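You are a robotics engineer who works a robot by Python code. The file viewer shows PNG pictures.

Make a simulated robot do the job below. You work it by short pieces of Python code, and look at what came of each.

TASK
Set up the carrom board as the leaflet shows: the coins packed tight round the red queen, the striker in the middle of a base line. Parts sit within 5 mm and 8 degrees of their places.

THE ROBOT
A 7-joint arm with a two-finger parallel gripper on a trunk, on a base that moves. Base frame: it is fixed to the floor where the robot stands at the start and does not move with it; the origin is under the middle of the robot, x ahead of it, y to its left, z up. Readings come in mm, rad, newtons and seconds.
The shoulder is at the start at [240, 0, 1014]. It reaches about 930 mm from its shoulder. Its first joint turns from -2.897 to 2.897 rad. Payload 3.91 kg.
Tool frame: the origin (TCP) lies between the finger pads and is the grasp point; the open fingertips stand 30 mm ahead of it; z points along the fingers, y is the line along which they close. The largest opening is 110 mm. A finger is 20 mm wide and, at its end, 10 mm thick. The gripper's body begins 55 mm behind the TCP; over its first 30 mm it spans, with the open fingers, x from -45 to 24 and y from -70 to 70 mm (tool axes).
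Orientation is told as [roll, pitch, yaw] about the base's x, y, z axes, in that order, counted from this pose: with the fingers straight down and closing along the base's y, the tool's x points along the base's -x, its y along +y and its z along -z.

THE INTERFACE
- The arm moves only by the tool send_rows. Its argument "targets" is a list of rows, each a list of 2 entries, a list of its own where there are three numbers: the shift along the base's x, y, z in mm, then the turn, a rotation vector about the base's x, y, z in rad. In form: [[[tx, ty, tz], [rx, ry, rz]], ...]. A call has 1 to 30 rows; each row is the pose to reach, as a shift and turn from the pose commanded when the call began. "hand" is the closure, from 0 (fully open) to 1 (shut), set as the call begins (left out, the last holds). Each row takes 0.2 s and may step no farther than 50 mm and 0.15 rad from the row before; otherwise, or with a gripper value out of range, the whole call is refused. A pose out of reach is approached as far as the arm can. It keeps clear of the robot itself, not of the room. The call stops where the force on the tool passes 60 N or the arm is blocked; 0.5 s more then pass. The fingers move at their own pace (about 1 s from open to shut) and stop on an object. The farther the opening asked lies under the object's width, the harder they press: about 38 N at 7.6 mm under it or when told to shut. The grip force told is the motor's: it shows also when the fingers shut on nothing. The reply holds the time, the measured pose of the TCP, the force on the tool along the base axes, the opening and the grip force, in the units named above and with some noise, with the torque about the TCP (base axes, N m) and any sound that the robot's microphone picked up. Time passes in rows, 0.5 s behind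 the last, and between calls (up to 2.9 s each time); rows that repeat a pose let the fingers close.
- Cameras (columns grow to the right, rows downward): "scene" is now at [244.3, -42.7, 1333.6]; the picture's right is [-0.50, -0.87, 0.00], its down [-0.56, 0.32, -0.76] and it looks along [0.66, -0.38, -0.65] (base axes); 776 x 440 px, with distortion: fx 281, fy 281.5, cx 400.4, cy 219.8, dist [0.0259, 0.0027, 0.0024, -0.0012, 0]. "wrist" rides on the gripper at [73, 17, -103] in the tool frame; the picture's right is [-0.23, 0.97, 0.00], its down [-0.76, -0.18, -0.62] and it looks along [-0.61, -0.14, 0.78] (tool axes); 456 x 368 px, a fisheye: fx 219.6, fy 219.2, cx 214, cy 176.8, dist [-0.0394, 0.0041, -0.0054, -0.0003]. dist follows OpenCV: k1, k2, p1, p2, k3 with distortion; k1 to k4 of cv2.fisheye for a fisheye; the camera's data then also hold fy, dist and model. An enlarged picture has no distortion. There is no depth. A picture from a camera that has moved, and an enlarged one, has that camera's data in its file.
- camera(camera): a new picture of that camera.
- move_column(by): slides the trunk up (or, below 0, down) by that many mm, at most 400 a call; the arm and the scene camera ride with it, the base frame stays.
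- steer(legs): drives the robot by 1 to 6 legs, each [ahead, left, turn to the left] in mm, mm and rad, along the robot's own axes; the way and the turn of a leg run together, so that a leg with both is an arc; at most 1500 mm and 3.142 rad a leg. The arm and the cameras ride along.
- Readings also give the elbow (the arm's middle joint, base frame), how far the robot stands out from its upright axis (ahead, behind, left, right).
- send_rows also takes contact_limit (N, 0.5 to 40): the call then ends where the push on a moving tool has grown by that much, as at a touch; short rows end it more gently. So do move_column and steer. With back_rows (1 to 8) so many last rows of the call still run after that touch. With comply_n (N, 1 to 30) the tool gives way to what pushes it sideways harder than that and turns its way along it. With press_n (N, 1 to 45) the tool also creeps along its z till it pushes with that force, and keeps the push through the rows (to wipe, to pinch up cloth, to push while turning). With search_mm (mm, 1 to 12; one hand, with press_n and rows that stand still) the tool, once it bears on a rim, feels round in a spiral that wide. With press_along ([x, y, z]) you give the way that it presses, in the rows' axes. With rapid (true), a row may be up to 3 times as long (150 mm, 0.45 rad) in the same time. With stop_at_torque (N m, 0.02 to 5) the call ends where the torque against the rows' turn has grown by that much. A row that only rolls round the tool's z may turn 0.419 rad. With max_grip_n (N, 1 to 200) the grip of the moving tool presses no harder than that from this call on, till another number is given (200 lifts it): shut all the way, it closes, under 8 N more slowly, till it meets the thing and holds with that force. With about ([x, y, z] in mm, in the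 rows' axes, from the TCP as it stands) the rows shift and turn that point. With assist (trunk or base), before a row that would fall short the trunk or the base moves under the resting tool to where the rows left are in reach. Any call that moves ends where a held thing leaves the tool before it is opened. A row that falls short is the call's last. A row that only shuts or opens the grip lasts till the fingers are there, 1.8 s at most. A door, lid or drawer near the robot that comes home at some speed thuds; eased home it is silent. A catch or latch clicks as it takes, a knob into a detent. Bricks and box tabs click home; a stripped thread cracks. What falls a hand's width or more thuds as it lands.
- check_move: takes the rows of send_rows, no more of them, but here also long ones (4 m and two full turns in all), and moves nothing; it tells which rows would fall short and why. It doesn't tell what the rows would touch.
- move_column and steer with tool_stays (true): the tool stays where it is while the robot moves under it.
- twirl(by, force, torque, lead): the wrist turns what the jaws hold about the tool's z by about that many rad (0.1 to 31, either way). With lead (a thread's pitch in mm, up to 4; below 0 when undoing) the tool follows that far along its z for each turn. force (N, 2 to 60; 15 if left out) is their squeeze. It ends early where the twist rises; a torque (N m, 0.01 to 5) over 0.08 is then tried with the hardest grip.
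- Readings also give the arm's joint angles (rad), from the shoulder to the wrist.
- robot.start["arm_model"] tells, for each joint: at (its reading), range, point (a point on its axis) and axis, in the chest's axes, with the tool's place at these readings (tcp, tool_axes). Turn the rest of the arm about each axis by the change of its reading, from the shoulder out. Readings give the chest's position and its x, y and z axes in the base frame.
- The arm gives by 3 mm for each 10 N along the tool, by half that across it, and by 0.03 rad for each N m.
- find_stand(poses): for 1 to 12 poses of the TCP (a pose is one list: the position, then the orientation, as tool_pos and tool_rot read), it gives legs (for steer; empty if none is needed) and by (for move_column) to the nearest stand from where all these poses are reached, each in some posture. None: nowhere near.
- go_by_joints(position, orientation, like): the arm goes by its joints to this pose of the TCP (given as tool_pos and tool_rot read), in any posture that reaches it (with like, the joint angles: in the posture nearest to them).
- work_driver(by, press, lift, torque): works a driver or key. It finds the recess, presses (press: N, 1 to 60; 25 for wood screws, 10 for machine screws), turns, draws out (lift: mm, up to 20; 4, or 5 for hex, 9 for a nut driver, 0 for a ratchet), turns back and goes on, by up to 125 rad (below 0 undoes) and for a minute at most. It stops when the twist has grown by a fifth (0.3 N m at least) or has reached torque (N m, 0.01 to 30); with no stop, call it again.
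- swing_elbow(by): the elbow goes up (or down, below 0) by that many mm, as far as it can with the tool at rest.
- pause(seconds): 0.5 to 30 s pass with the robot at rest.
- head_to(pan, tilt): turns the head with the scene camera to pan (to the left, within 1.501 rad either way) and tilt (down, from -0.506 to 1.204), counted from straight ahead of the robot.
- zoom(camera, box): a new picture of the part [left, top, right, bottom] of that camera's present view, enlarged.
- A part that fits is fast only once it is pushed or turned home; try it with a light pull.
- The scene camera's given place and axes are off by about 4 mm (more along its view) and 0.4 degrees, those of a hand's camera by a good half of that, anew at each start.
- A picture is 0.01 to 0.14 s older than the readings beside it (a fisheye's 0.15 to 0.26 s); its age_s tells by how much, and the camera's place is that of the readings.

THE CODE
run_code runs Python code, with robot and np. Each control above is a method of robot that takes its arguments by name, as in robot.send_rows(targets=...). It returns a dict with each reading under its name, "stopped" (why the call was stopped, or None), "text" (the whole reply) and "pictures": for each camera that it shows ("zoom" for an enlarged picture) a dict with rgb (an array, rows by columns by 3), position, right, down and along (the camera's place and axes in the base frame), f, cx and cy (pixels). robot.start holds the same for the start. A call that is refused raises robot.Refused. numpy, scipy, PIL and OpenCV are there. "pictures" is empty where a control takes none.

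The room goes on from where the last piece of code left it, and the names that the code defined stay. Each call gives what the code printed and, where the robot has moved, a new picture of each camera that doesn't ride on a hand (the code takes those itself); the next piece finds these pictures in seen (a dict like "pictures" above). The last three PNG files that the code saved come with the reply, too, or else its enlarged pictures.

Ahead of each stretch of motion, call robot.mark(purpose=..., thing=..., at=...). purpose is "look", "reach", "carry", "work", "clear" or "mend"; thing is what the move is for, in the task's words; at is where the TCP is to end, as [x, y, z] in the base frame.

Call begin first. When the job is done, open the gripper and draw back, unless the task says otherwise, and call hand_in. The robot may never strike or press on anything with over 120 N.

Request:
begin()

```text
The code runs in /workdir/runs/start0.
t: 0.0
tool_pos: [467.3, 204.3, 1008.1]
tool_rot: [-0.001, -0.001, 0.001]
contact_force: [0.0, 0.2, 0.3]
wrist_torque: [0.0, 0.02, 0.02]
grip_width: 109.9
finger_force: 0.1
joint angles: [-2.018, 1.937, 1.084, 2.279, -2.164, -1.669, -0.384]
elbow: [125.1, 310.5, 1158.3]
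trunk travel left (down, up): [-529.0, 154.0]
robot x, y, heading: [0.4, 3.7, 0.005]
stands out: [514.0, 340.0, 387.0, 340.0]
chest position: [139.1, -0.6, 1012.9]
chest axes: [[1.0, 0.0, 0.0], [0.0, 1.0, 0.0], [0.0, 0.0, 1.0]]
head pan, tilt: [-0.522, 0.705]
at 0 s; pictures: scene
```

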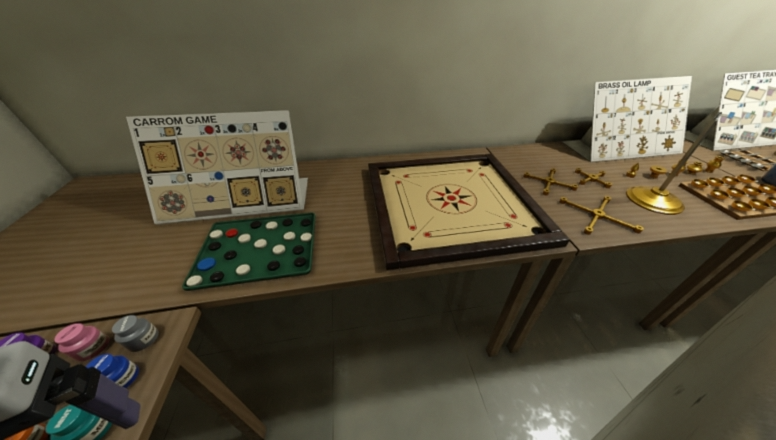

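```python
from PIL import Image
import cv2
def save(p,name):
    Image.fromarray(p['rgb']).save(name)
print(robot.start.keys())
print(robot.start['arm_model'])
for n,b in [('leaf',[115,100,315,230]),('tray',[175,200,325,300]),('board',[355,135,580,280])]:
    r=robot.zoom(camera='scene',box=b)
    p=r['pictures']['zoom']; save(p,n+'.png'); print({k:v for k,v in p.items() if k!='rgb'},p['rgb'].shape)
    globals()['z_'+n]=p
```

```text
dict_keys(['stopped', 'text', 't', 'tool_pos', 'tool_rot', 'contact_force', 'wrist_torque', 'grip_width', 'finger_force', 'joint angles', 'elbow', 'trunk travel left (down, up)', 'robot x, y, heading', 'stands out', 'chest position', 'chest axes', 'head pan, tilt', 'pictures', 'arm_model'])
{'at': [-2.0176, 1.93766, 1.08367, 2.27957, -2.16386, -1.66871, -0.38467], 'range': [[-2.86234, 2.86234], [-1.15192, 2.16421], [-2.56563, 2.56563], [0.03491, 2.56563], [-2.86234, 2.86234], [-2.00713, 2.00713], [-3.00197, 3.00197]], 'point': [[100.0, 0.0, 100.0], [100.0, 0.0, 0.0], [56.4, 90.9, 38.7], [-14.5, 311.2, 144.5], [100.9, 296.1, 175.5], [326.8, 204.8, 199.6], [326.8, 204.8, 129.6]], 'axis': [[0.0, 0.0, -1.0], [0.9018, 0.4321, 0.0], [-0.4034, 0.8418, 0.3587], [0.2851, 0.4881, -0.8249], [0.9226, -0.3729, 0.0982], [-0.3747, -0.9271, -0.0005], [0.0006, 0.0003, -1.0]], 'slides': [False, False, False, False, False, False, False], 'tcp': [326.9, 204.8, -5.4], 'tool_axes': [[-1.0, -0.0005, -0.0006], [-0.0005, 1.0, 0.0003], [0.0006, 0.0003, -1.0]]}
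{'position': array([ 244.3,  -42.7, 1333.6]), 'right': array([-0.4982, -0.867 ,  0.    ]), 'down': array([-0.5621,  0.323 , -0.7614]), 'along': array([ 0.6601, -0.3793, -0.6483]), 'f': 962.6, 'cx': 1007.2, 'cy': 407.9, 'age_s': 0.03} (443, 776, 3)
{'position': array([ 244.3,  -42.7, 1333.6]), 'right': array([-0.4982, -0.867 ,  0.    ]), 'down': array([-0.5621,  0.323 , -0.7614]), 'along': array([ 0.6601, -0.3793, -0.6483]), 'f': 1251.7, 'cx': 1047.1, 'cy': 88.2, 'age_s': 0.03} (443, 776, 3)
{'position': array([ 244.3,  -42.7, 1333.6]), 'right': array([-0.4982, -0.867 ,  0.    ]), 'down': array([-0.5621,  0.323 , -0.7614]), 'along': array([ 0.6601, -0.3793, -0.6483]), 'f': 860.9, 'cx': 184.5, 'cy': 259.2, 'age_s': 0.03} (443, 776, 3)
at 0 s; pictures: leaf.png, tray.png, board.png
```

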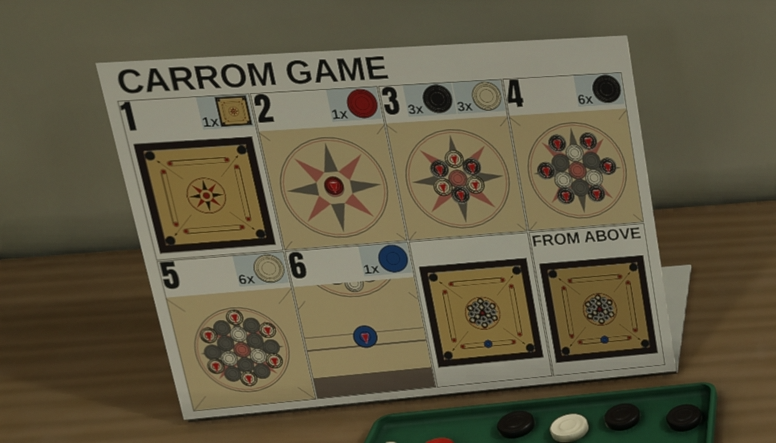

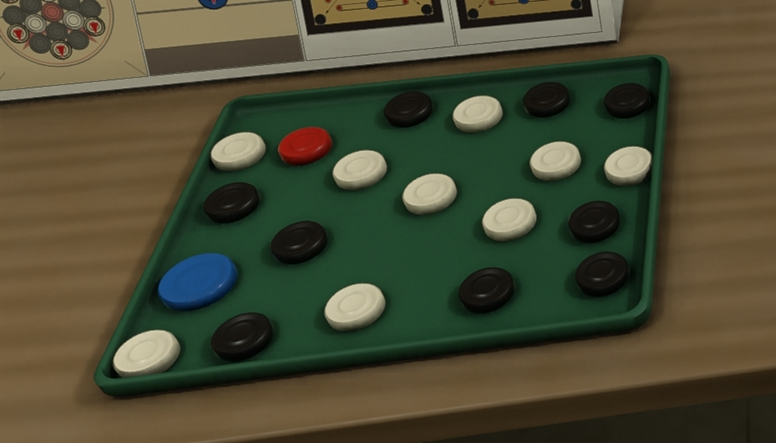

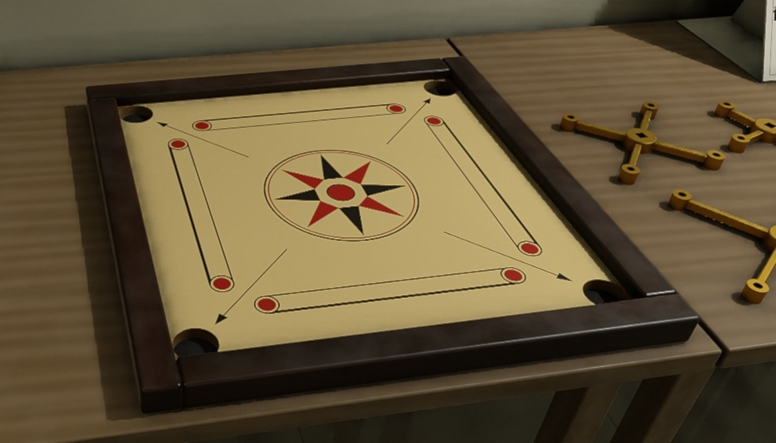

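```python
for n,b in [('l1',[215,125,300,175]),('l2',[145,175,235,222]),('l3',[225,165,305,215])]:
    r=robot.zoom(camera='scene',box=b)
    p=r['pictures']['zoom']; save(p,n+'.png'); print({k:v for k,v in p.items() if k!='rgb'},p['rgb'].shape)
    globals()['z_'+n]=p
```

```text
{'position': array([ 244.3,  -42.7, 1333.6]), 'right': array([-0.4982, -0.867 ,  0.    ]), 'down': array([-0.5621,  0.323 , -0.7614]), 'along': array([ 0.6601, -0.3793, -0.6483]), 'f': 2495.5, 'cx': 1642.7, 'cy': 837.4, 'age_s': 0.03} (443, 776, 3)
{'position': array([ 244.3,  -42.7, 1333.6]), 'right': array([-0.4982, -0.867 ,  0.    ]), 'down': array([-0.5621,  0.323 , -0.7614]), 'along': array([ 0.6601, -0.3793, -0.6483]), 'f': 2548.5, 'cx': 2259.4, 'cy': 413.9, 'age_s': 0.03} (443, 776, 3)
{'position': array([ 244.3,  -42.7, 1333.6]), 'right': array([-0.4982, -0.867 ,  0.    ]), 'down': array([-0.5621,  0.323 , -0.7614]), 'along': array([ 0.6601, -0.3793, -0.6483]), 'f': 2499.6, 'cx': 1581.0, 'cy': 485.9, 'age_s': 0.03} (443, 776, 3)
at 0 s; pictures: l1.png, l2.png, l3.png
```

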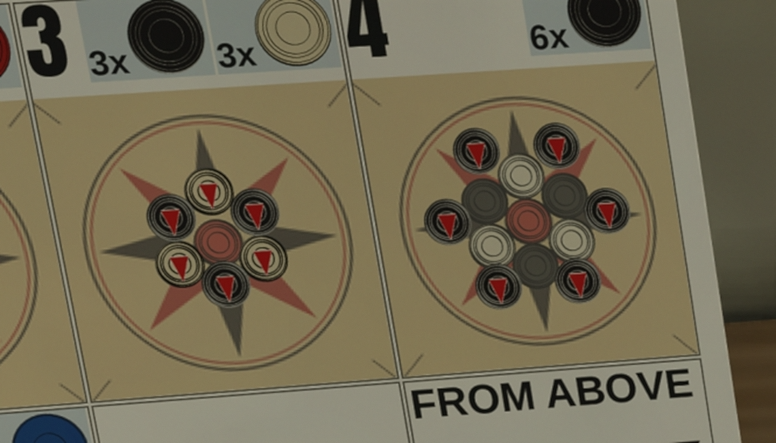

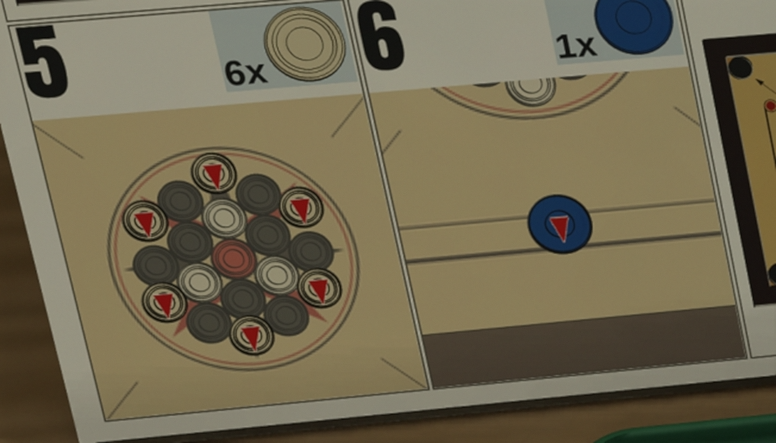

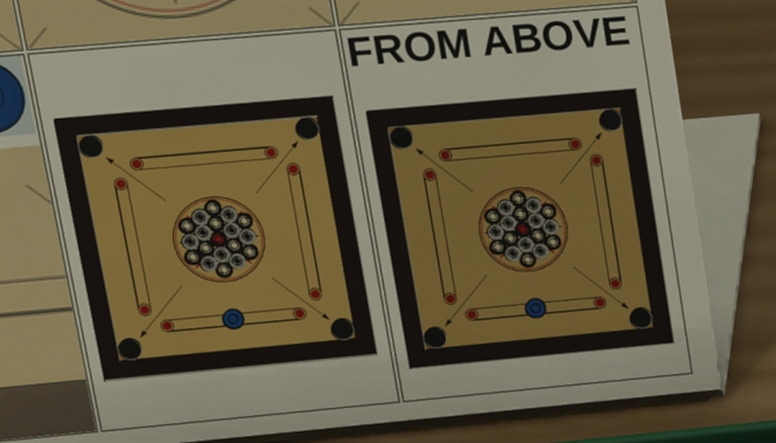

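```python
r=robot.camera(camera='wrist'); w0=r['pictures']['wrist']; print({k:v for k,v in w0.items() if k!='rgb'})
Image.fromarray(w0['rgb']).resize((912,736),Image.LANCZOS).save('w0.png')
r=robot.camera(camera='scene'); s0=r['pictures']['scene']; print({k:v for k,v in s0.items() if k!='rgb'})
Image.fromarray(s0['rgb']).resize((1552,880),Image.LANCZOS).save('s0.png')
print(r['text'])
```

```text
{'position': array([ 392. ,  221.9, 1110.6]), 'right': array([ 2.267e-01,  9.740e-01, -5.000e-04]), 'down': array([ 0.7621, -0.1771,  0.6228]), 'along': array([ 0.6064, -0.1415, -0.7824]), 'f': 219.6, 'cx': 214.0, 'cy': 176.8, 'fy': 219.2, 'dist': array([-0.0394,  0.0041, -0.0054, -0.0003]), 'model': 'fisheye', 'age_s': 0.198}
{'position': array([ 244.3,  -42.7, 1333.6]), 'right': array([-0.4982, -0.867 ,  0.    ]), 'down': array([-0.5621,  0.323 , -0.7614]), 'along': array([ 0.6601, -0.3793, -0.6483]), 'f': 281.0, 'cx': 400.4, 'cy': 219.8, 'fy': 281.5, 'dist': array([ 0.0259,  0.0027,  0.0024, -0.0012,  0.    ]), 'model': 'radial', 'age_s': 0.03}
taken
at 0 s; pictures: w0.png, s0.png
```

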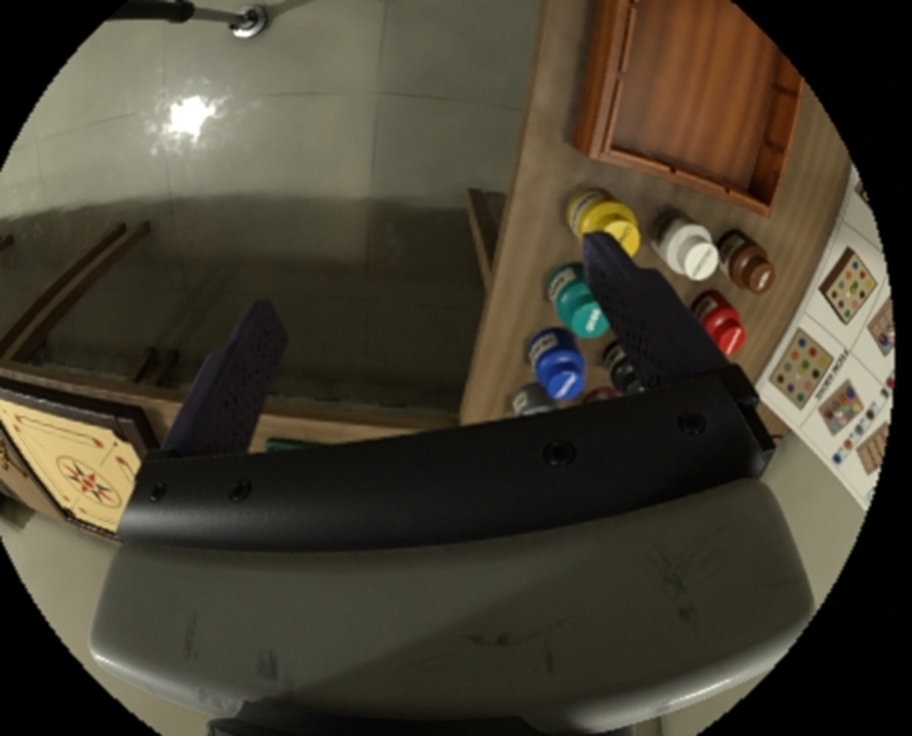

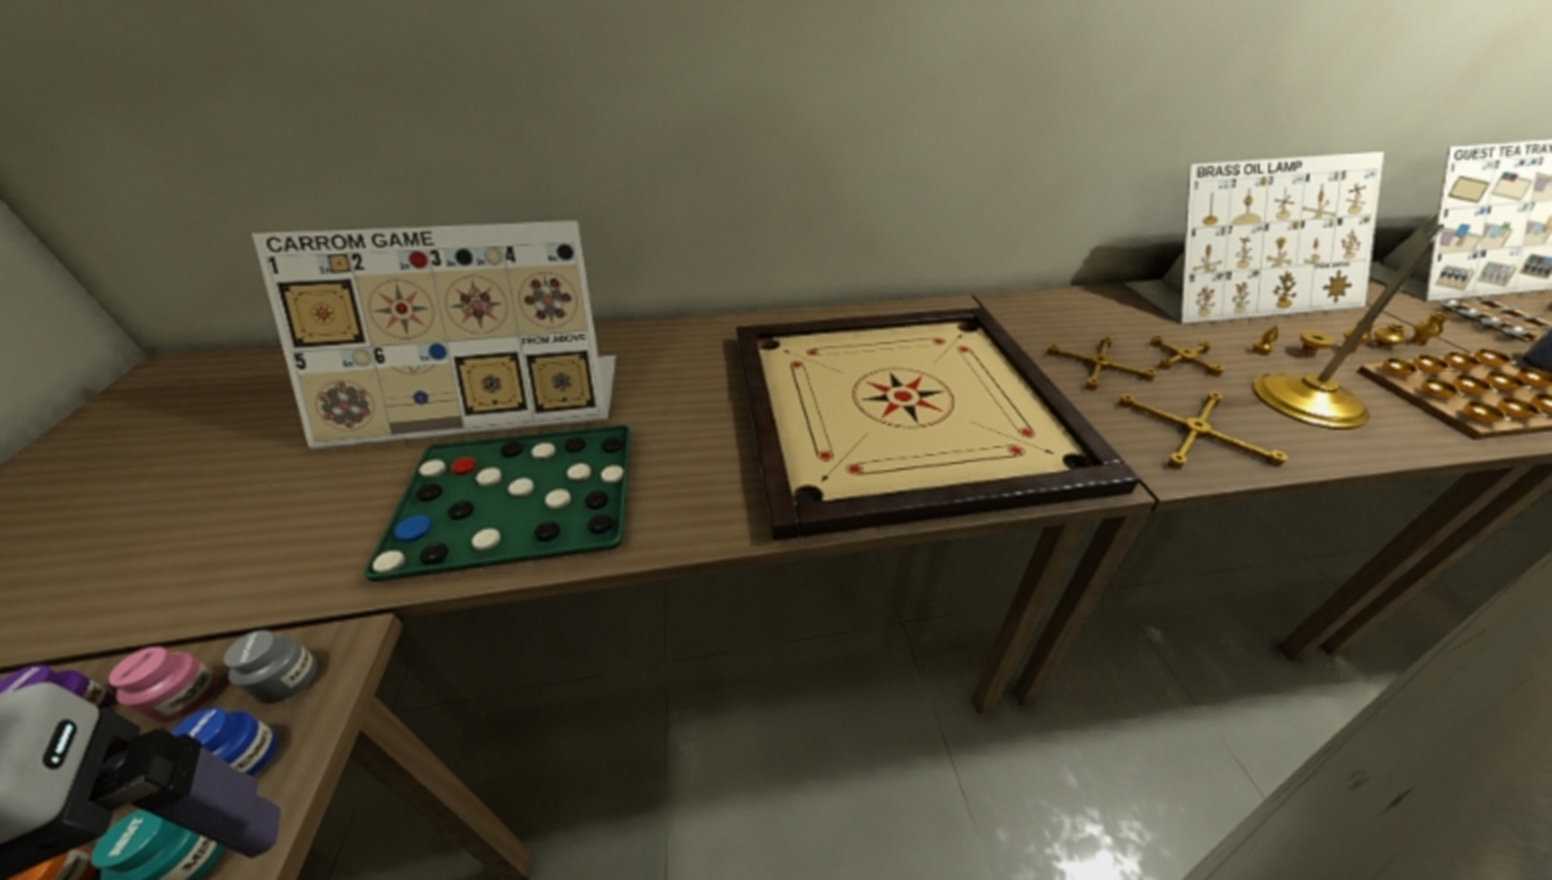

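```python
def ray(p,uv):
    uv=np.array(uv,float).reshape(-1,2)
    K=np.array([[p['f'],0,p['cx']],[0,p.get('fy',p['f']),p['cy']],[0,0,1]])
    m=p.get('model')
    if m=='fisheye': n=cv2.fisheye.undistortPoints(uv.reshape(-1,1,2),K,np.array(p['dist']).reshape(4,1)).reshape(-1,2)
    elif m=='radial': n=cv2.undistortPoints(uv.reshape(-1,1,2),K,np.array(p['dist'])).reshape(-1,2)
    else: n=(uv-[p['cx'],p['cy']])/[K[0,0],K[1,1]]
    d=n[:,:1]*p['right']+n[:,1:]*p['down']+p['along']
    return d/np.linalg.norm(d,axis=1,keepdims=True)
def onz(p,uv,z):
    d=ray(p,uv); t=(z-p['position'][2])/d[:,2]
    return p['position']+d*t[:,None]
def proj(p,X):
    X=np.array(X,float).reshape(-1,3)-p['position']
    c=np.stack([X@p['right'],X@p['down'],X@p['along']],1)
    fx,fy=p['f'],p.get('fy',p['f']); m=p.get('model')
    if m=='fisheye':
        rr=np.hypot(c[:,0],c[:,1]); th=np.arctan2(rr,c[:,2]); k=p['dist']
        td=th*(1+k[0]*th**2+k[1]*th**4+k[2]*th**6+k[3]*th**8)
        n=c[:,:2]*(td/np.maximum(rr,1e-9))[:,None]
    else:
        n=c[:,:2]/c[:,2:]
        if m=='radial':
            k1,k2,p1,p2,k3=p['dist']; x,y=n[:,0],n[:,1]; r2=x*x+y*y; g=1+k1*r2+k2*r2**2+k3*r2**3
            n=np.stack([x*g+2*p1*x*y+p2*(r2+2*x*x),y*g+p1*(r2+2*y*y)+2*p2*x*y],1)
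    return n*[fx,fy]+[p['cx'],p['cy']]
def tri(obs):
    A=np.zeros((3,3));b=np.zeros(3)
    for p,uv in obs:
        d=ray(p,uv)[0]; M=np.eye(3)-np.outer(d,d); A+=M; b+=M@p['position']
    X=np.linalg.solve(A,b)
    return X,[np.round(proj(p,X)[0]-uv,1) for p,uv in obs]
np.set_printoptions(precision=2,suppress=True,linewidth=150)
h=lambda u,v:np.array([(u+.5)/2-.5,(v+.5)/2-.5])
print(tri([(z_board,np.array([341,192])),(w0,h(88,481))]))
print('table corner',tri([(s0,h(396,615)),(w0,h(461,425))]))
print('blue jar',tri([(s0,h(212,722)),(w0,h(568,384))]))
print('leg foot',onz(s0,[h(985,712),h(1027,704),h(1290,657)],0))
for z in (740,760,780):
    print(z)
    print('board',onz(z_board,[[88,88],[460,57],[700,316],[142,393]],z+25))
    print('tray',onz(z_tray,[[230,98],[668,55],[650,315],[95,385]],z+10))
    print('table',onz(s0,[h(398,612),h(1155,497),h(975,297),h(150,357),h(275,875),h(1552,450)],z))
print('thing right',onz(s0,[h(1185,878),h(1550,552)],0), ray(s0,[h(1185,878),h(1550,552)]))
```

```text
(array([ 818.75, -572.67,  775.95]), [array([1.9, 3.7]), array([0.3, 1.1])])
table corner (array([787.87, 171.79, 757.87]), [array([1.4, 2.1]), array([0.8, 2.1])])
blue jar (array([706.37, 293.91, 802.02]), [array([1.7, 2.3]), array([0.9, 2.3])])
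leg foot [[  548.19  -709.73     0.  ]
 [  513.53  -808.51     0.  ]
 [  281.82 -1465.33     0.  ]]
740
board [[1191.49 -439.04  765.  ]
 [1010.58 -930.01  765.  ]
 [ 508.6  -756.68  765.  ]
 [ 687.33 -255.04  765.  ]]
tray [[1119.28  126.07  750.  ]
 [1011.68 -159.1   750.  ]
 [ 775.97  -76.64  750.  ]
 [ 882.07  208.51  750.  ]]
table [[  815.91   178.98   740.  ]
 [  485.1   -771.04   740.  ]
 [ 1091.33  -993.78   740.  ]
 [ 1675.11   552.86   740.  ]
 [  584.17   268.59   740.  ]
 [  258.67 -1380.36   740.  ]]
760
board [[1158.17 -425.09  785.  ]
 [ 983.63 -898.8   785.  ]
 [ 499.3  -731.57  785.  ]
 [ 671.75 -247.57  785.  ]]
tray [[1089.29  120.28  770.  ]
 [ 985.38 -155.11  770.  ]
 [ 757.75  -75.47  770.  ]
 [ 860.21  199.9   770.  ]]
table [[  796.65   171.51   760.  ]
 [  476.99  -746.5    760.  ]
 [ 1062.79  -961.73   760.  ]
 [ 1626.9    532.8    760.  ]
 [  572.72   258.1    760.  ]
 [  258.19 -1335.29   760.  ]]
780
board [[1124.85 -411.15  805.  ]
 [ 956.68 -867.59  805.  ]
 [ 490.01 -706.46  805.  ]
 [ 656.17 -240.1   805.  ]]
tray [[1059.31  114.5   790.  ]
 [ 959.08 -151.13  790.  ]
 [ 739.53  -74.31  790.  ]
 [ 838.35  191.29  790.  ]]
table [[  777.39   164.04   780.  ]
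 [  468.87  -721.96   780.  ]
 [ 1034.25  -929.69   780.  ]
 [ 1578.7    512.73   780.  ]
 [  561.27   247.61   780.  ]
 [  257.7  -1290.22   780.  ]]
thing right [[  142.43  -819.9      0.  ]
 [  111.66 -2445.36     0.  ]] [[-0.07 -0.5  -0.86]
 [-0.05 -0.87 -0.48]]
at 0 s; pictures: none, as the robot has not moved
```

```python
print(onz(w0,[h(248,22),h(180,10),h(110,10),h(125,228),h(475,192)],0), ray(w0,[h(248,22),h(180,10),h(110,10)]))
for n,c,b in [('a','wrist',[40,0,260,80]),('b','wrist',[70,130,170,240]),('c','scene',[40,350,160,440])]:
    r=robot.zoom(camera=c,box=b)
    p=r['pictures']['zoom']; save(p,n+'.png'); print({k:v for k,v in p.items() if k!='rgb'},p['rgb'].shape)
    globals()['z_'+n]=p
```

```text
[[ 122.54 -176.25    0.  ]
 [ -20.32 -351.9     0.  ]
 [-185.88 -582.8     0.  ]
 [ 527.36 -810.61    0.  ]
 [ 752.69  262.04    0.  ]] [[-0.22 -0.33 -0.92]
 [-0.31 -0.44 -0.84]
 [-0.39 -0.54 -0.75]]
{'position': array([ 392. ,  221.9, 1110.6]), 'right': array([ 0.23,  0.97, -0.  ]), 'down': array([ 0.76, -0.18,  0.62]), 'along': array([ 0.61, -0.14, -0.78]), 'f': 187.2, 'cx': 401.3, 'cy': 401.3, 'age_s': 0.198} (456, 456, 3)
{'position': array([ 392. ,  221.9, 1110.6]), 'right': array([ 0.23,  0.97, -0.  ]), 'down': array([ 0.76, -0.18,  0.62]), 'along': array([ 0.61, -0.14, -0.78]), 'f': 730.7, 'cx': 602.3, 'cy': 191.6, 'age_s': 0.198} (456, 456, 3)
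{'position': array([ 244.3,  -42.7, 1333.6]), 'right': array([-0.5 , -0.87,  0.  ]), 'down': array([-0.56,  0.32, -0.76]), 'along': array([ 0.66, -0.38, -0.65]), 'f': 1410.4, 'cx': 1821.7, 'cy': -612.9, 'age_s': 0.03} (443, 776, 3)
at 0 s; pictures: a.png, b.png, c.png
```

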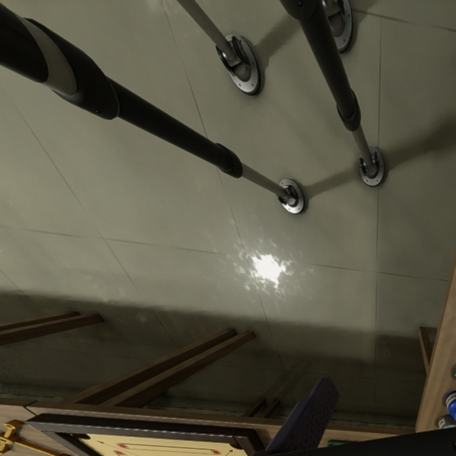

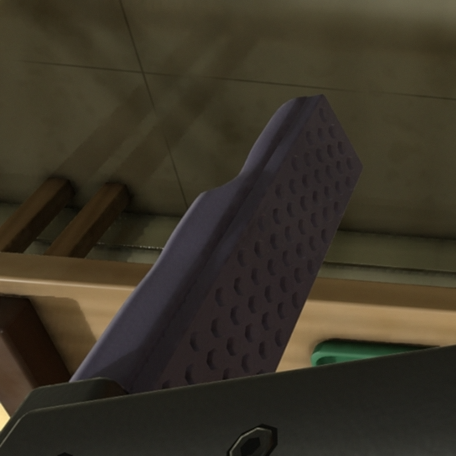

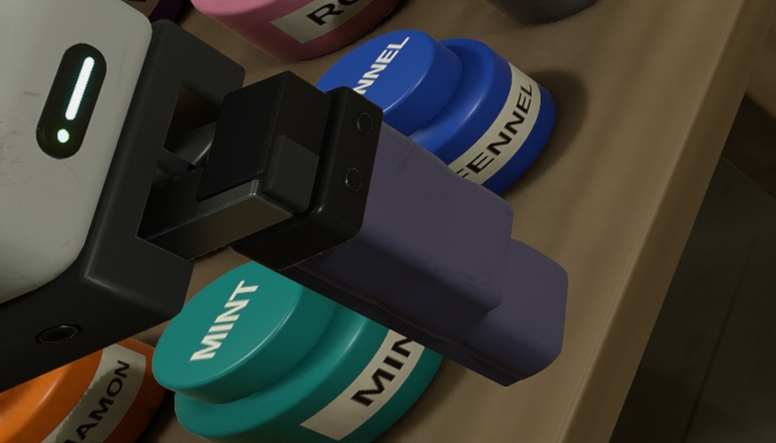

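```python
def topview(p,c,ang,w,hh,z,s=2.0):
    # picture up = direction ang; right = ang-90deg
    n=np.array([np.cos(ang),np.sin(ang),0]); rt=np.array([np.sin(ang),-np.cos(ang),0])
    W,H=int(w*s),int(hh*s)
    u,v=np.meshgrid(np.arange(W),np.arange(H))
    X=np.array([c[0],c[1],z])+((u-W/2)/s)[...,None]*rt-((v-H/2)/s)[...,None]*n
    m=proj(p,X.reshape(-1,3)).reshape(H,W,2).astype(np.float32)
    return cv2.remap(p['rgb'],m[...,0],m[...,1],cv2.INTER_CUBIC)
Image.fromarray(topview(z_tray,(923,22),-0.345,360,290,770,2.5)).save('a.png')
Image.fromarray(topview(z_board,(819,-573),-0.345,560,560,776,1.5)).save('b.png')
print(robot.find_stand(poses=[[1070,110,795,0,0,0],[860,190,795,0,0,0],[880,-600,805,0,0,0],[690,-520,805,0,0,0]])['text'])
```

```text
legs: [[300.0, -150.0, 0.0]]
by: 0.0
at 0 s; pictures: scene, a.png, b.png
```

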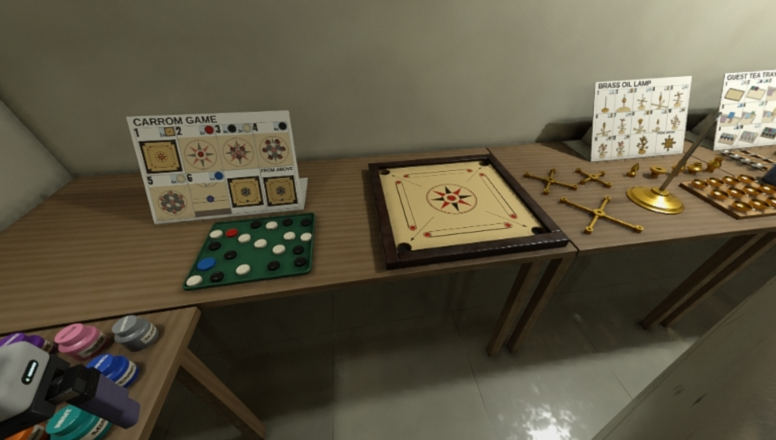

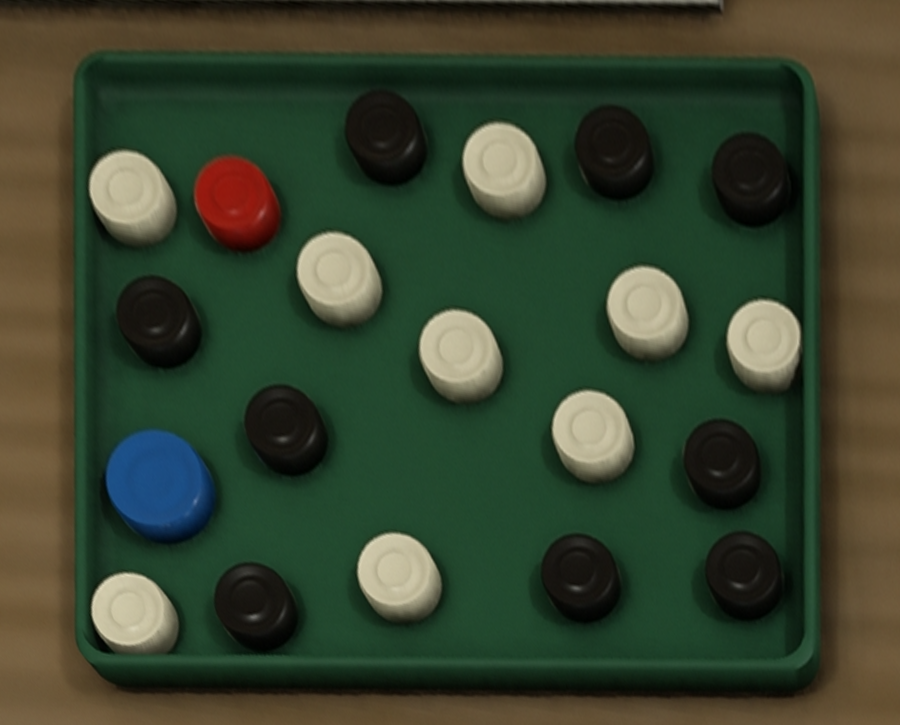

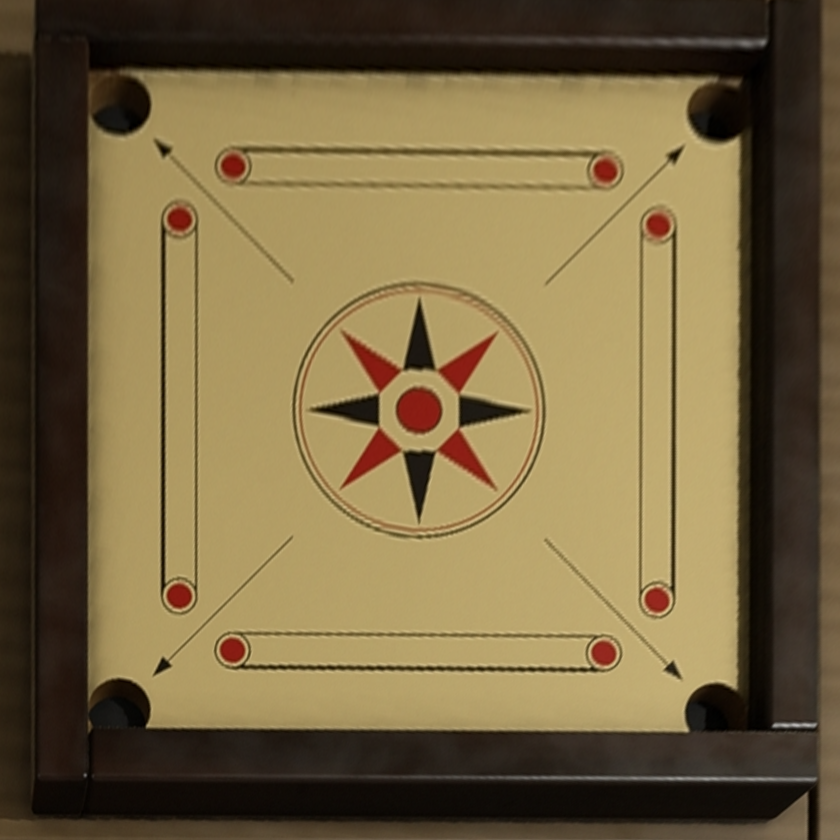

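```python
A0=-0.345
N0=np.array([np.cos(A0),np.sin(A0),0]); L0=np.array([-np.sin(A0),np.cos(A0),0])
goal=280*N0+0*L0
# arc leg: chord = R(A0/2) * leg * sinc
c,s=np.cos(A0/2),np.sin(A0/2)
leg=np.array([[c,s],[-s,c]])@goal[:2]/(np.sin(A0/2)/(A0/2))
print(goal,leg)
robot.mark(purpose='reach',thing='red queen',at=list(map(float,goal+467*N0+204*L0+[0,0,1008])))
r=robot.steer(legs=[[float(leg[0]),float(leg[1]),A0]]); print(r['text'])
r=robot.head_to(pan=0.05,tilt=0.9); print(r['text'])
last=r
```

```text
[263.5 -94.7   0. ] [277.22 -48.3 ]
t: 2.9
tool_pos: [769.0, -61.9, 1007.8]
tool_rot: [0.002, 0.0, -0.349]
contact_force: [-0.1, 0.4, 1.0]
wrist_torque: [0.04, 0.02, 0.02]
grip_width: 109.9
finger_force: 0.0
joint angles: [-1.958, 1.833, 1.049, 2.281, -2.117, -1.768, -0.449]
elbow: [504.4, 168.0, 1126.5]
trunk travel left (down, up): [-530.0, 153.0]
robot x, y, heading: [258.7, -94.0, -0.346]
stands out: [515.0, 340.0, 405.0, 340.0]
chest position: [391.0, -143.4, 1014.2]
chest axes: [[0.9397, -0.3421, -0.0003], [0.3421, 0.9397, 0.0001], [0.0003, -0.0002, 1.0]]
head pan, tilt: [-0.522, 0.705]
t: 4.3
tool_pos: [769.3, -62.1, 1007.9]
tool_rot: [0.002, 0.0, -0.349]
contact_force: [0.5, 0.9, -0.7]
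wrist_torque: [0.0, -0.03, -0.01]
grip_width: 109.9
finger_force: 0.0
joint angles: [-1.958, 1.833, 1.049, 2.281, -2.117, -1.768, -0.449]
elbow: [504.4, 168.0, 1126.5]
trunk travel left (down, up): [-530.0, 153.0]
robot x, y, heading: [259.2, -94.3, -0.346]
stands out: [515.0, 340.0, 405.0, 340.0]
chest position: [391.3, -143.6, 1014.2]
chest axes: [[0.9396, -0.3423, 0.0], [0.3423, 0.9396, 0.0], [0.0, 0.0, 1.0]]
head pan, tilt: [0.052, 0.901]
at 4 s; pictures: scene
```

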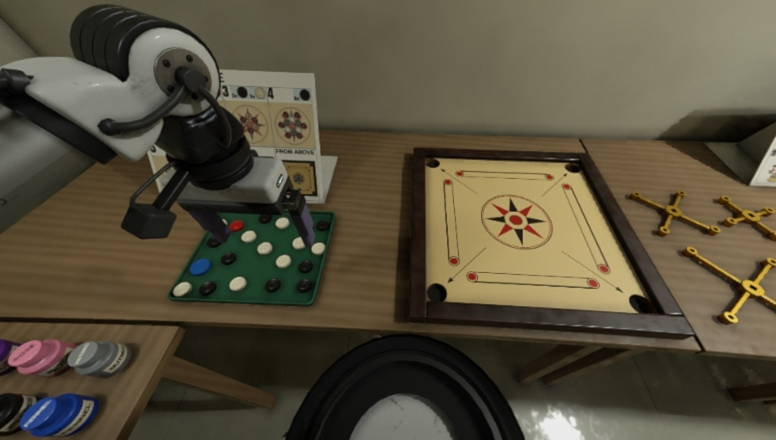

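```python
def zoom(c,b):
    return robot.zoom(camera=c,box=[float(x) for x in b])['pictures']['zoom']
def cam(c):
    return robot.camera(camera=c)['pictures'][c]
s1=cam('scene'); w1=cam('wrist')
z_tray1=zoom('scene',[160,205,345,310]); z_board1=zoom('scene',[405,145,690,335])
Image.fromarray(w1['rgb']).resize((912,736),Image.LANCZOS).save('c.png')
Image.fromarray(topview(z_tray1,(923,22),-0.345,360,290,770,2.5)).save('a.png')
Image.fromarray(topview(z_board1,(819,-573),-0.345,560,560,776,1.5)).save('b.png')
print({k:v for k,v in s1.items() if k!='rgb'});print({k:v for k,v in w1.items() if k!='rgb'})
```

```text
{'position': array([ 492.9, -175.5, 1318.7]), 'right': array([-0.29, -0.96,  0.  ]), 'down': array([-0.75,  0.23, -0.62]), 'along': array([ 0.59, -0.18, -0.78]), 'f': 281.0, 'cx': 400.4, 'cy': 219.8, 'fy': 281.5, 'dist': array([ 0.03,  0.  ,  0.  , -0.  ,  0.  ]), 'model': 'radial', 'age_s': 0.026}
{'position': array([ 706.2,  -21. , 1111.2]), 'right': array([ 0.55,  0.84, -0.  ]), 'down': array([ 0.65, -0.43,  0.62]), 'along': array([ 0.52, -0.34, -0.78]), 'f': 219.6, 'cx': 214.0, 'cy': 176.8, 'fy': 219.2, 'dist': array([-0.04,  0.  , -0.01, -0.  ]), 'model': 'fisheye', 'age_s': 0.193}
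at 4 s; pictures: c.png, a.png, b.png
```

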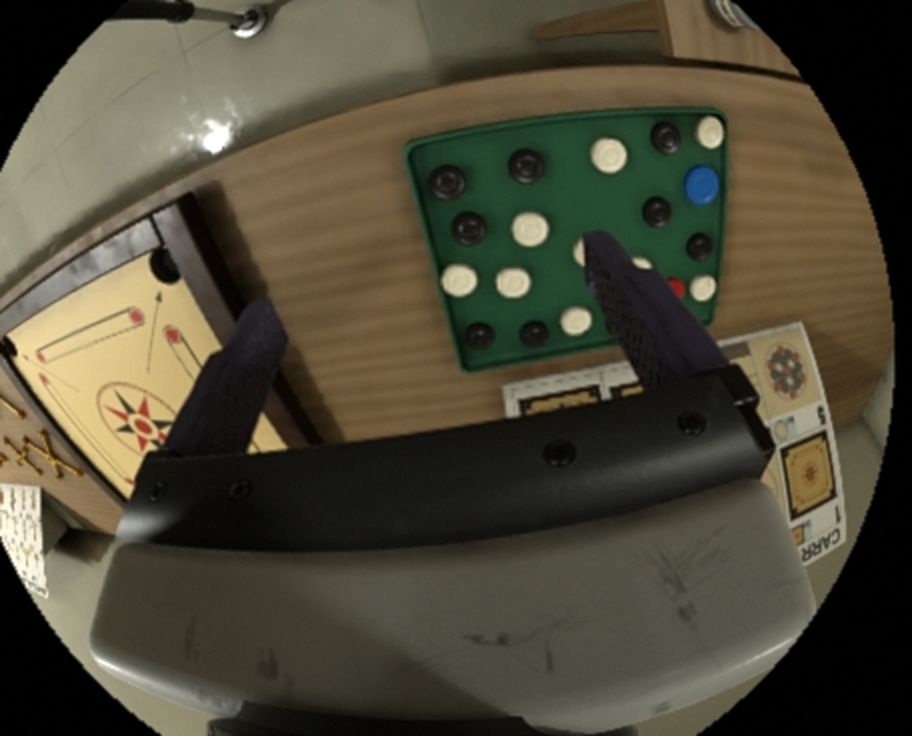

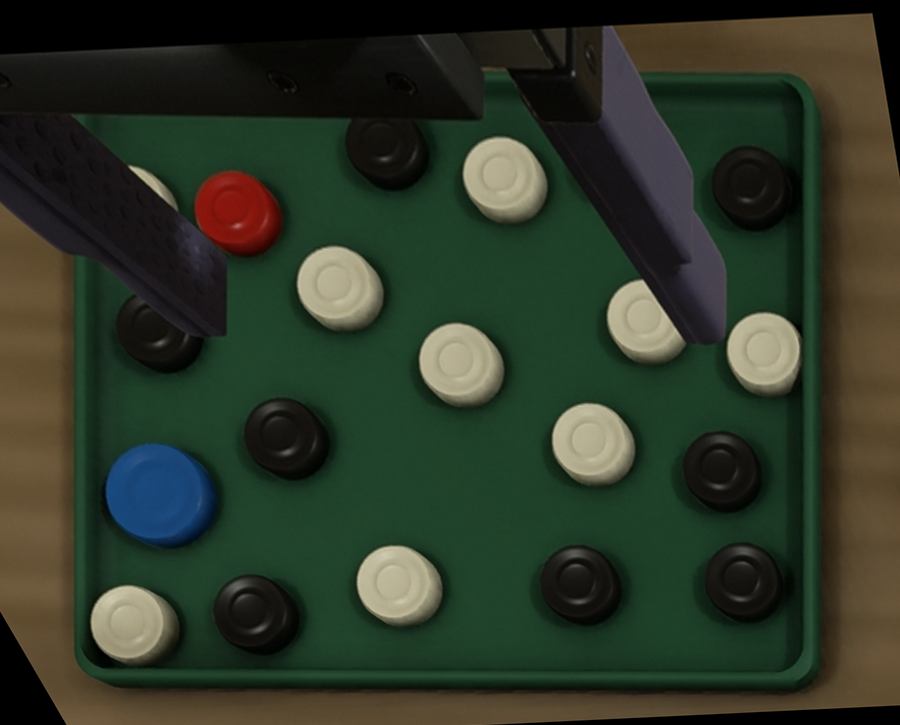

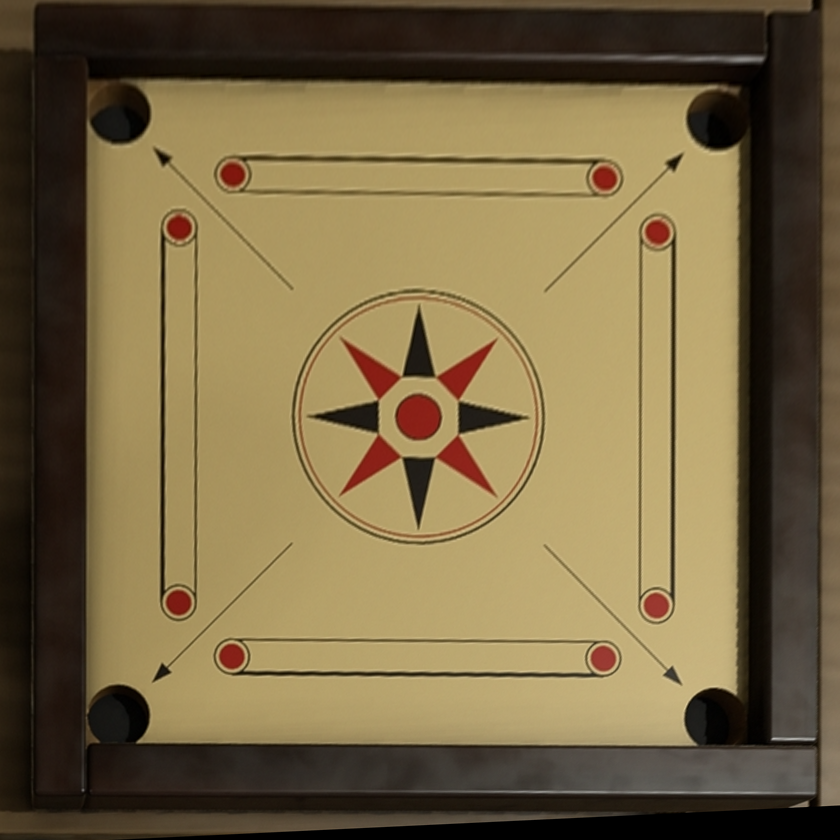

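```python
def boxfor(p,pts,pad=0):
    uv=proj(p,pts); H,W=p['rgb'].shape[:2]
    return [max(0,uv[:,0].min()-pad),max(0,uv[:,1].min()-pad),min(W,uv[:,0].max()+pad),min(H,uv[:,1].max()+pad)]
zw_tray1=zoom('wrist',[200,45,370,190])
zw_corner1=zoom('wrist',[310,45,380,115])
zw_board1=zoom('wrist',[5,135,110,250])
zw_fr=zoom('wrist',[270,100,350,180]); zw_fl=zoom('wrist',[90,130,170,210])
Image.fromarray(topview(zw_tray1,(923,22),-0.345,360,290,770,2.5)).save('a.png')
Image.fromarray(np.hstack([zw_corner1['rgb'],zw_board1['rgb']])).save('b.png')
Image.fromarray(np.clip(np.hstack([zw_fl['rgb'],zw_fr['rgb']])*1.8,0,255).astype(np.uint8)).resize((1824,912),Image.LANCZOS).save('c.png')
for p in (w1,zw_tray1,zw_corner1,zw_fr,zw_fl): print(p['position'],p['along'].tolist(),p['f'],p['cx'],p['cy'])
```

```text
[ 706.2  -21.  1111.2] [0.5232, -0.3412, -0.7809] 219.6 214.0 176.8
[ 706.2  -21.  1111.2] [0.5232, -0.3412, -0.7809] 385.8 28.5 394.1
[ 706.2  -21.  1111.2] [0.5232, -0.3412, -0.7809] 605.5 -295.4 621.7
[ 706.2  -21.  1111.2] [0.5232, -0.3412, -0.7809] 890.9 -232.9 415.0
[ 706.2  -21.  1111.2] [0.5232, -0.3412, -0.7809] 1004.8 660.0 265.1
at 4 s; pictures: a.png, b.png, c.png
```

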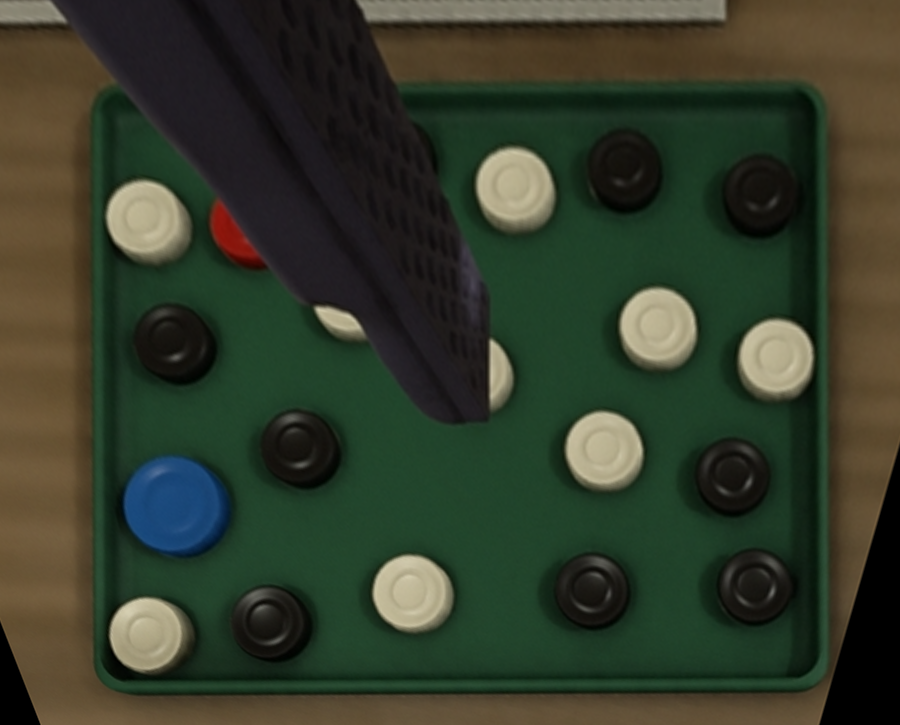

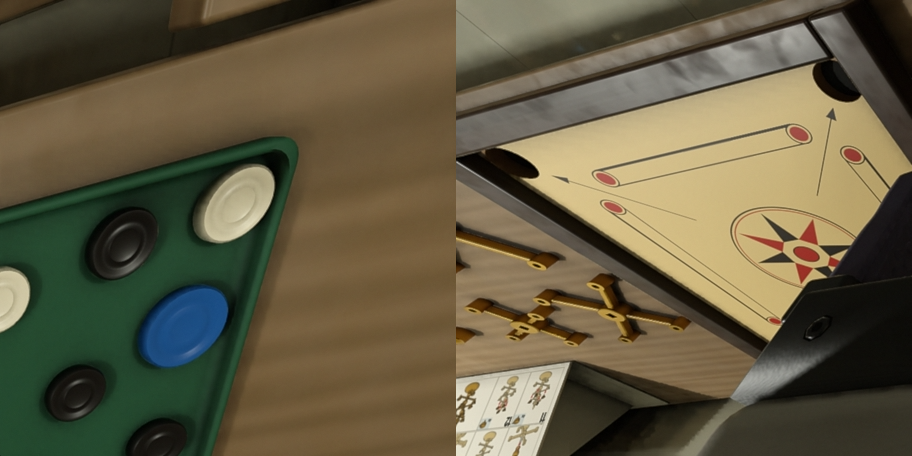

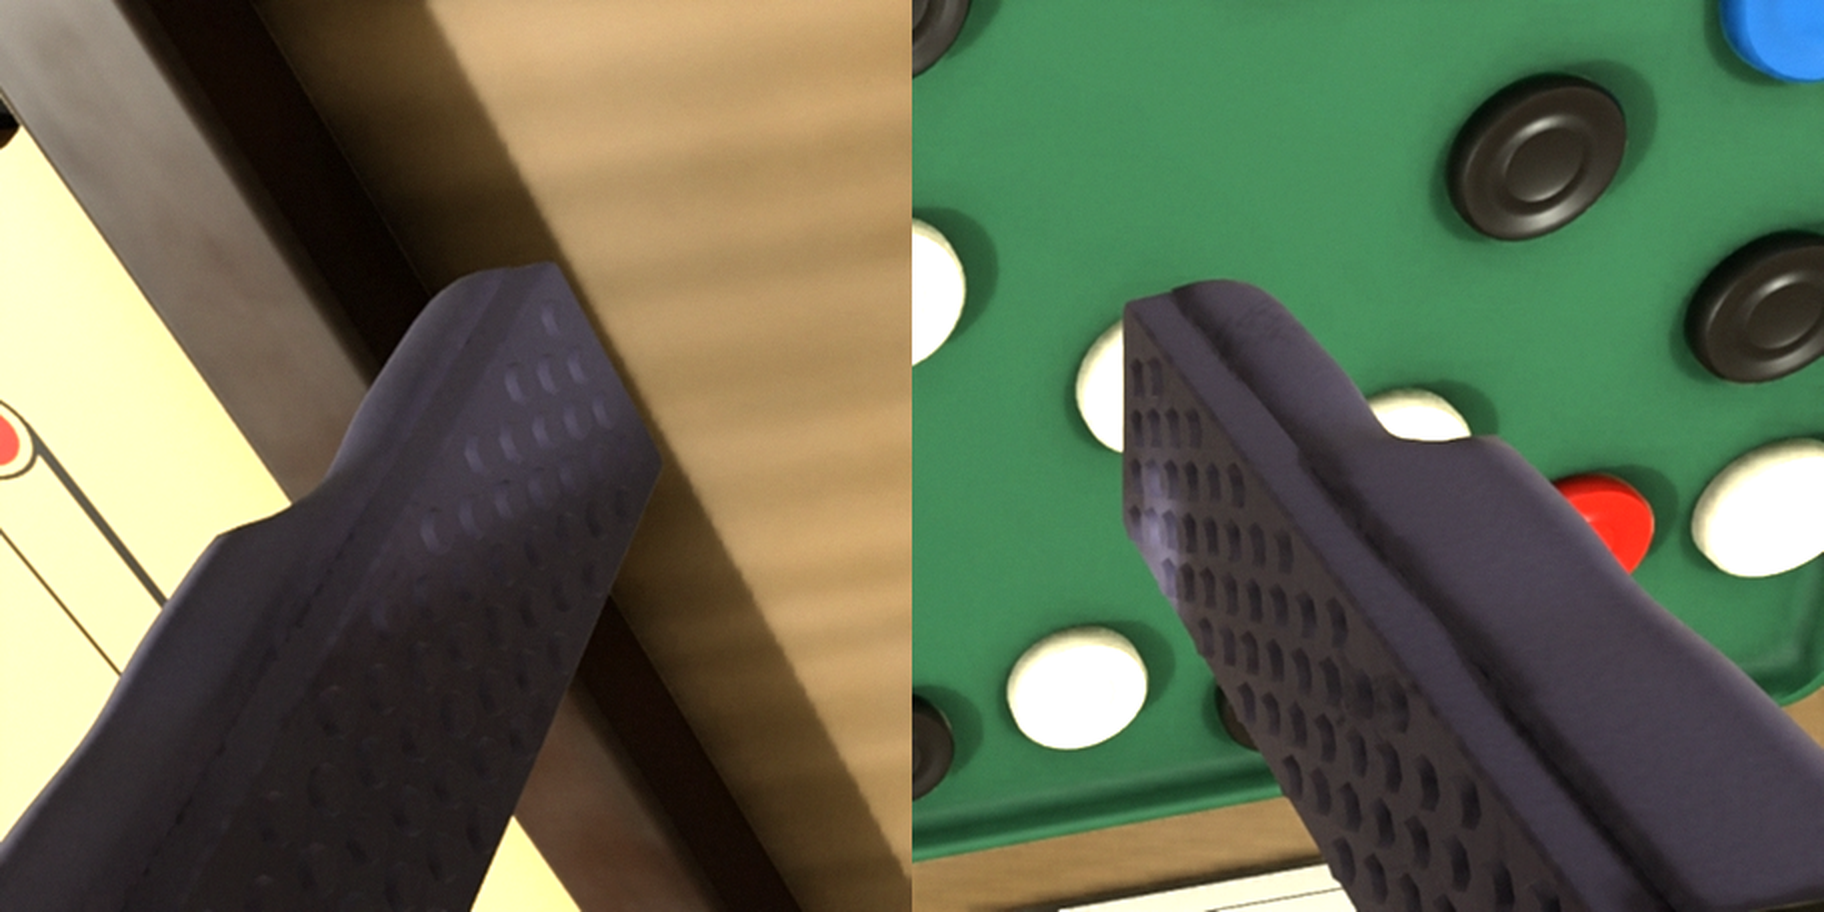

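```python
from scipy.spatial.transform import Rotation as Rot
from scipy.optimize import least_squares
from scipy import ndimage as ndi
R0=np.diag([-1.,1,-1])
def toolR(rot): return Rot.from_euler('xyz',rot).as_matrix()@R0
def camR(p): return np.stack([p['right'],p['down'],p['along']],1)
def corr(p,e):
    R=camR(p); R2=R@Rot.from_rotvec(e[3:6]).as_matrix()
    q=dict(p); q['position']=p['position']+R@e[:3]; q['right'],q['down'],q['along']=R2.T
    return q
def tv2w(c,ang,w,hh,z,s,uv):
    n=np.array([np.cos(ang),np.sin(ang),0]); rt=np.array([np.sin(ang),-np.cos(ang),0])
    return np.array([c[0],c[1],z])+(uv[0]-int(w*s)/2)/s*rt-(uv[1]-int(hh*s)/2)/s*n
def tray_blobs(p,z=766,c=(923,22),w=360,hh=290,s=3):
    im=cv2.GaussianBlur(topview(p,c,A0,w,hh,z,s).astype(np.float32),(0,0),0.8)
    R,G,B=im[...,0],im[...,1],im[...,2]
    gm=(G>1.4*R)&(G>1.2*B)&(G>30); g=np.median(im[gm],0)
    wl=np.percentile(im[...,0],99)
    masks={'w':(R>(g[0]+0.62*wl)/2)&(B>0.66*R)&(G>0.92*R)&(B<R),
           'k':(G<0.62*g[1])&((G-R)<0.2*(g[1]-g[0])),
           'r':(R>1.3*G)&(R>50)&(R>1.9*B)&(R-G>25),'b':(B>1.05*G)&(B>2*R)&(B>40)}
    out=[]
    for k,m in masks.items():
        m=ndi.binary_fill_holes(ndi.binary_closing(m,iterations=2))
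        m=cv2.morphologyEx(m.astype(np.uint8),cv2.MORPH_OPEN,cv2.getStructuringElement(cv2.MORPH_ELLIPSE,(int(12*s)|1,)*2))
        for ct in cv2.findContours(m,cv2.RETR_EXTERNAL,cv2.CHAIN_APPROX_NONE)[0]:
            a=cv2.contourArea(ct)/s/s
            if not (560<a<1050 if k!='b' else 1000<a<1800): continue
            (u,v),(d1,d2),an=cv2.fitEllipse(ct)
            P=ct[:,0]-[u,v]; t=np.radians(an); Q=P@np.array([[np.cos(t),-np.sin(t)],[np.sin(t),np.cos(t)]])
            res=np.std(np.hypot(Q[:,0]/d1*2,Q[:,1]/d2*2))*d1/2/s
            out.append((k,tv2w(c,A0,w,hh,z,s,(u,v)),d1/s,d2/s,res))
    return out
for p in (z_tray,z_tray1,zw_tray1):
    print()
    for b in tray_blobs(p): print(b[0],b[1],np.round(b[2:],2))
```

```text
w [876.55 176.87 766.  ] [30.08 35.33  0.37]
w [854.65  71.06 766.  ] [31.11 35.56  0.37]
w [881.85 -21.77 766.  ] [31.24 35.78  0.29]
w [930.19  17.49 766.  ] [31.37 36.71  0.35]
w [893.23 -99.44 766.  ] [29.96 34.45  0.31]
w [921.14 -59.3  766.  ] [31.39 36.13  0.4 ]
w [976.06  53.17 766.  ] [31.44 37.32  0.34]
w [1035.2   120.46  766.  ] [30.73 38.22  0.25]
w [994.86 -24.3  766.  ] [31.17 37.51  0.36]
k [861.59 129.45 766.  ] [29.77 36.35  0.17]
k [828.25   2.27 766.  ] [29.61 35.33  0.15]
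k [806.69 -60.31 766.  ] [30.18 35.25  0.35]
k [852.09 -66.83 766.  ] [29.66 35.67  0.17]
k [924.6   93.99 766.  ] [29.63 36.71  0.18]
k [983.03 127.48 766.  ] [29.96 37.66  0.19]
k [1015.79   81.35  766.  ] [32.04 39.52  0.35]
k [ 955.49 -117.55  766.  ] [32.1  37.51  0.62]
k [985.2 -68.4 766. ] [29.82 37.56  0.17]
k [1022.21   16.14  766.  ] [29.79 38.63  0.21]
r [1018.36   81.58  766.  ] [31.33 38.06  0.33]
b [921.63 149.27 766.  ] [40.5  46.83  0.29]

w [871.15 180.06 766.  ] [30.17 32.73  0.26]
w [849.19  73.35 766.  ] [30.67 34.39  0.22]
w [876.34 -19.56 766.  ] [30.75 34.14  0.2 ]
w [924.49  19.7  766.  ] [30.89 34.92  0.23]
w [887.51 -97.07 766.  ] [29.69 32.43  0.32]
w [915.07 -54.39 766.  ] [24.66 35.    0.88]
w [970.14  55.36 766.  ] [30.97 35.37  0.26]
w [988.79 -22.12 766.  ] [30.88 35.43  0.21]
k [855.36 131.1  766.  ] [28.28 33.07  0.72]
k [824.02   4.27 766.  ] [29.35 32.95  0.15]
k [802.53 -58.37 766.  ] [29.63 33.06  0.33]
k [847.79 -64.96 766.  ] [29.66 32.71  0.17]
k [919.61  95.89 766.  ] [29.68 34.62  0.17]
k [1010.63   83.2   766.  ] [31.96 37.28  0.29]
k [ 950.64 -115.9   766.  ] [31.24 35.76  0.61]
r [1012.38   83.84  766.  ] [30.96 35.77  0.21]
b [916.05 151.68 766.  ] [40.3  44.86  0.21]

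w [863.78 174.88 766.  ] [29.78 31.5   0.25]
w [843.03  68.49 766.  ] [30.57 32.76  0.14]
w [871.14 -24.1  766.  ] [30.98 32.33  0.18]
w [ 882.68 -102.13  766.  ] [30.63 32.15  0.26]
w [910.47 -61.47 766.  ] [31.27 33.02  0.27]
w [1021.17  118.36  766.  ] [30.74 35.46  0.23]
w [983.01 -26.04 766.  ] [31.22 34.51  0.24]
k [848.68 126.28 766.  ] [25.38 31.39  0.6 ]
k [819.11  -0.21 766.  ] [29.08 29.47  0.13]
k [798.36 -63.1  766.  ] [29.03 30.71  0.34]
k [843.47 -69.24 766.  ] [29.19 29.76  0.15]
k [911.86  91.53 766.  ] [26.57 31.5   0.67]
k [969.54 124.93 766.  ] [27.8  32.31  0.69]
k [ 946.52 -118.96  766.  ] [31.16 31.36  0.39]
k [974.94 -69.96 766.  ] [29.08 31.68  0.17]
b [908.72 146.56 766.  ] [40.23 43.95  0.24]
at 4 s; pictures: none, as the robot has not moved
```

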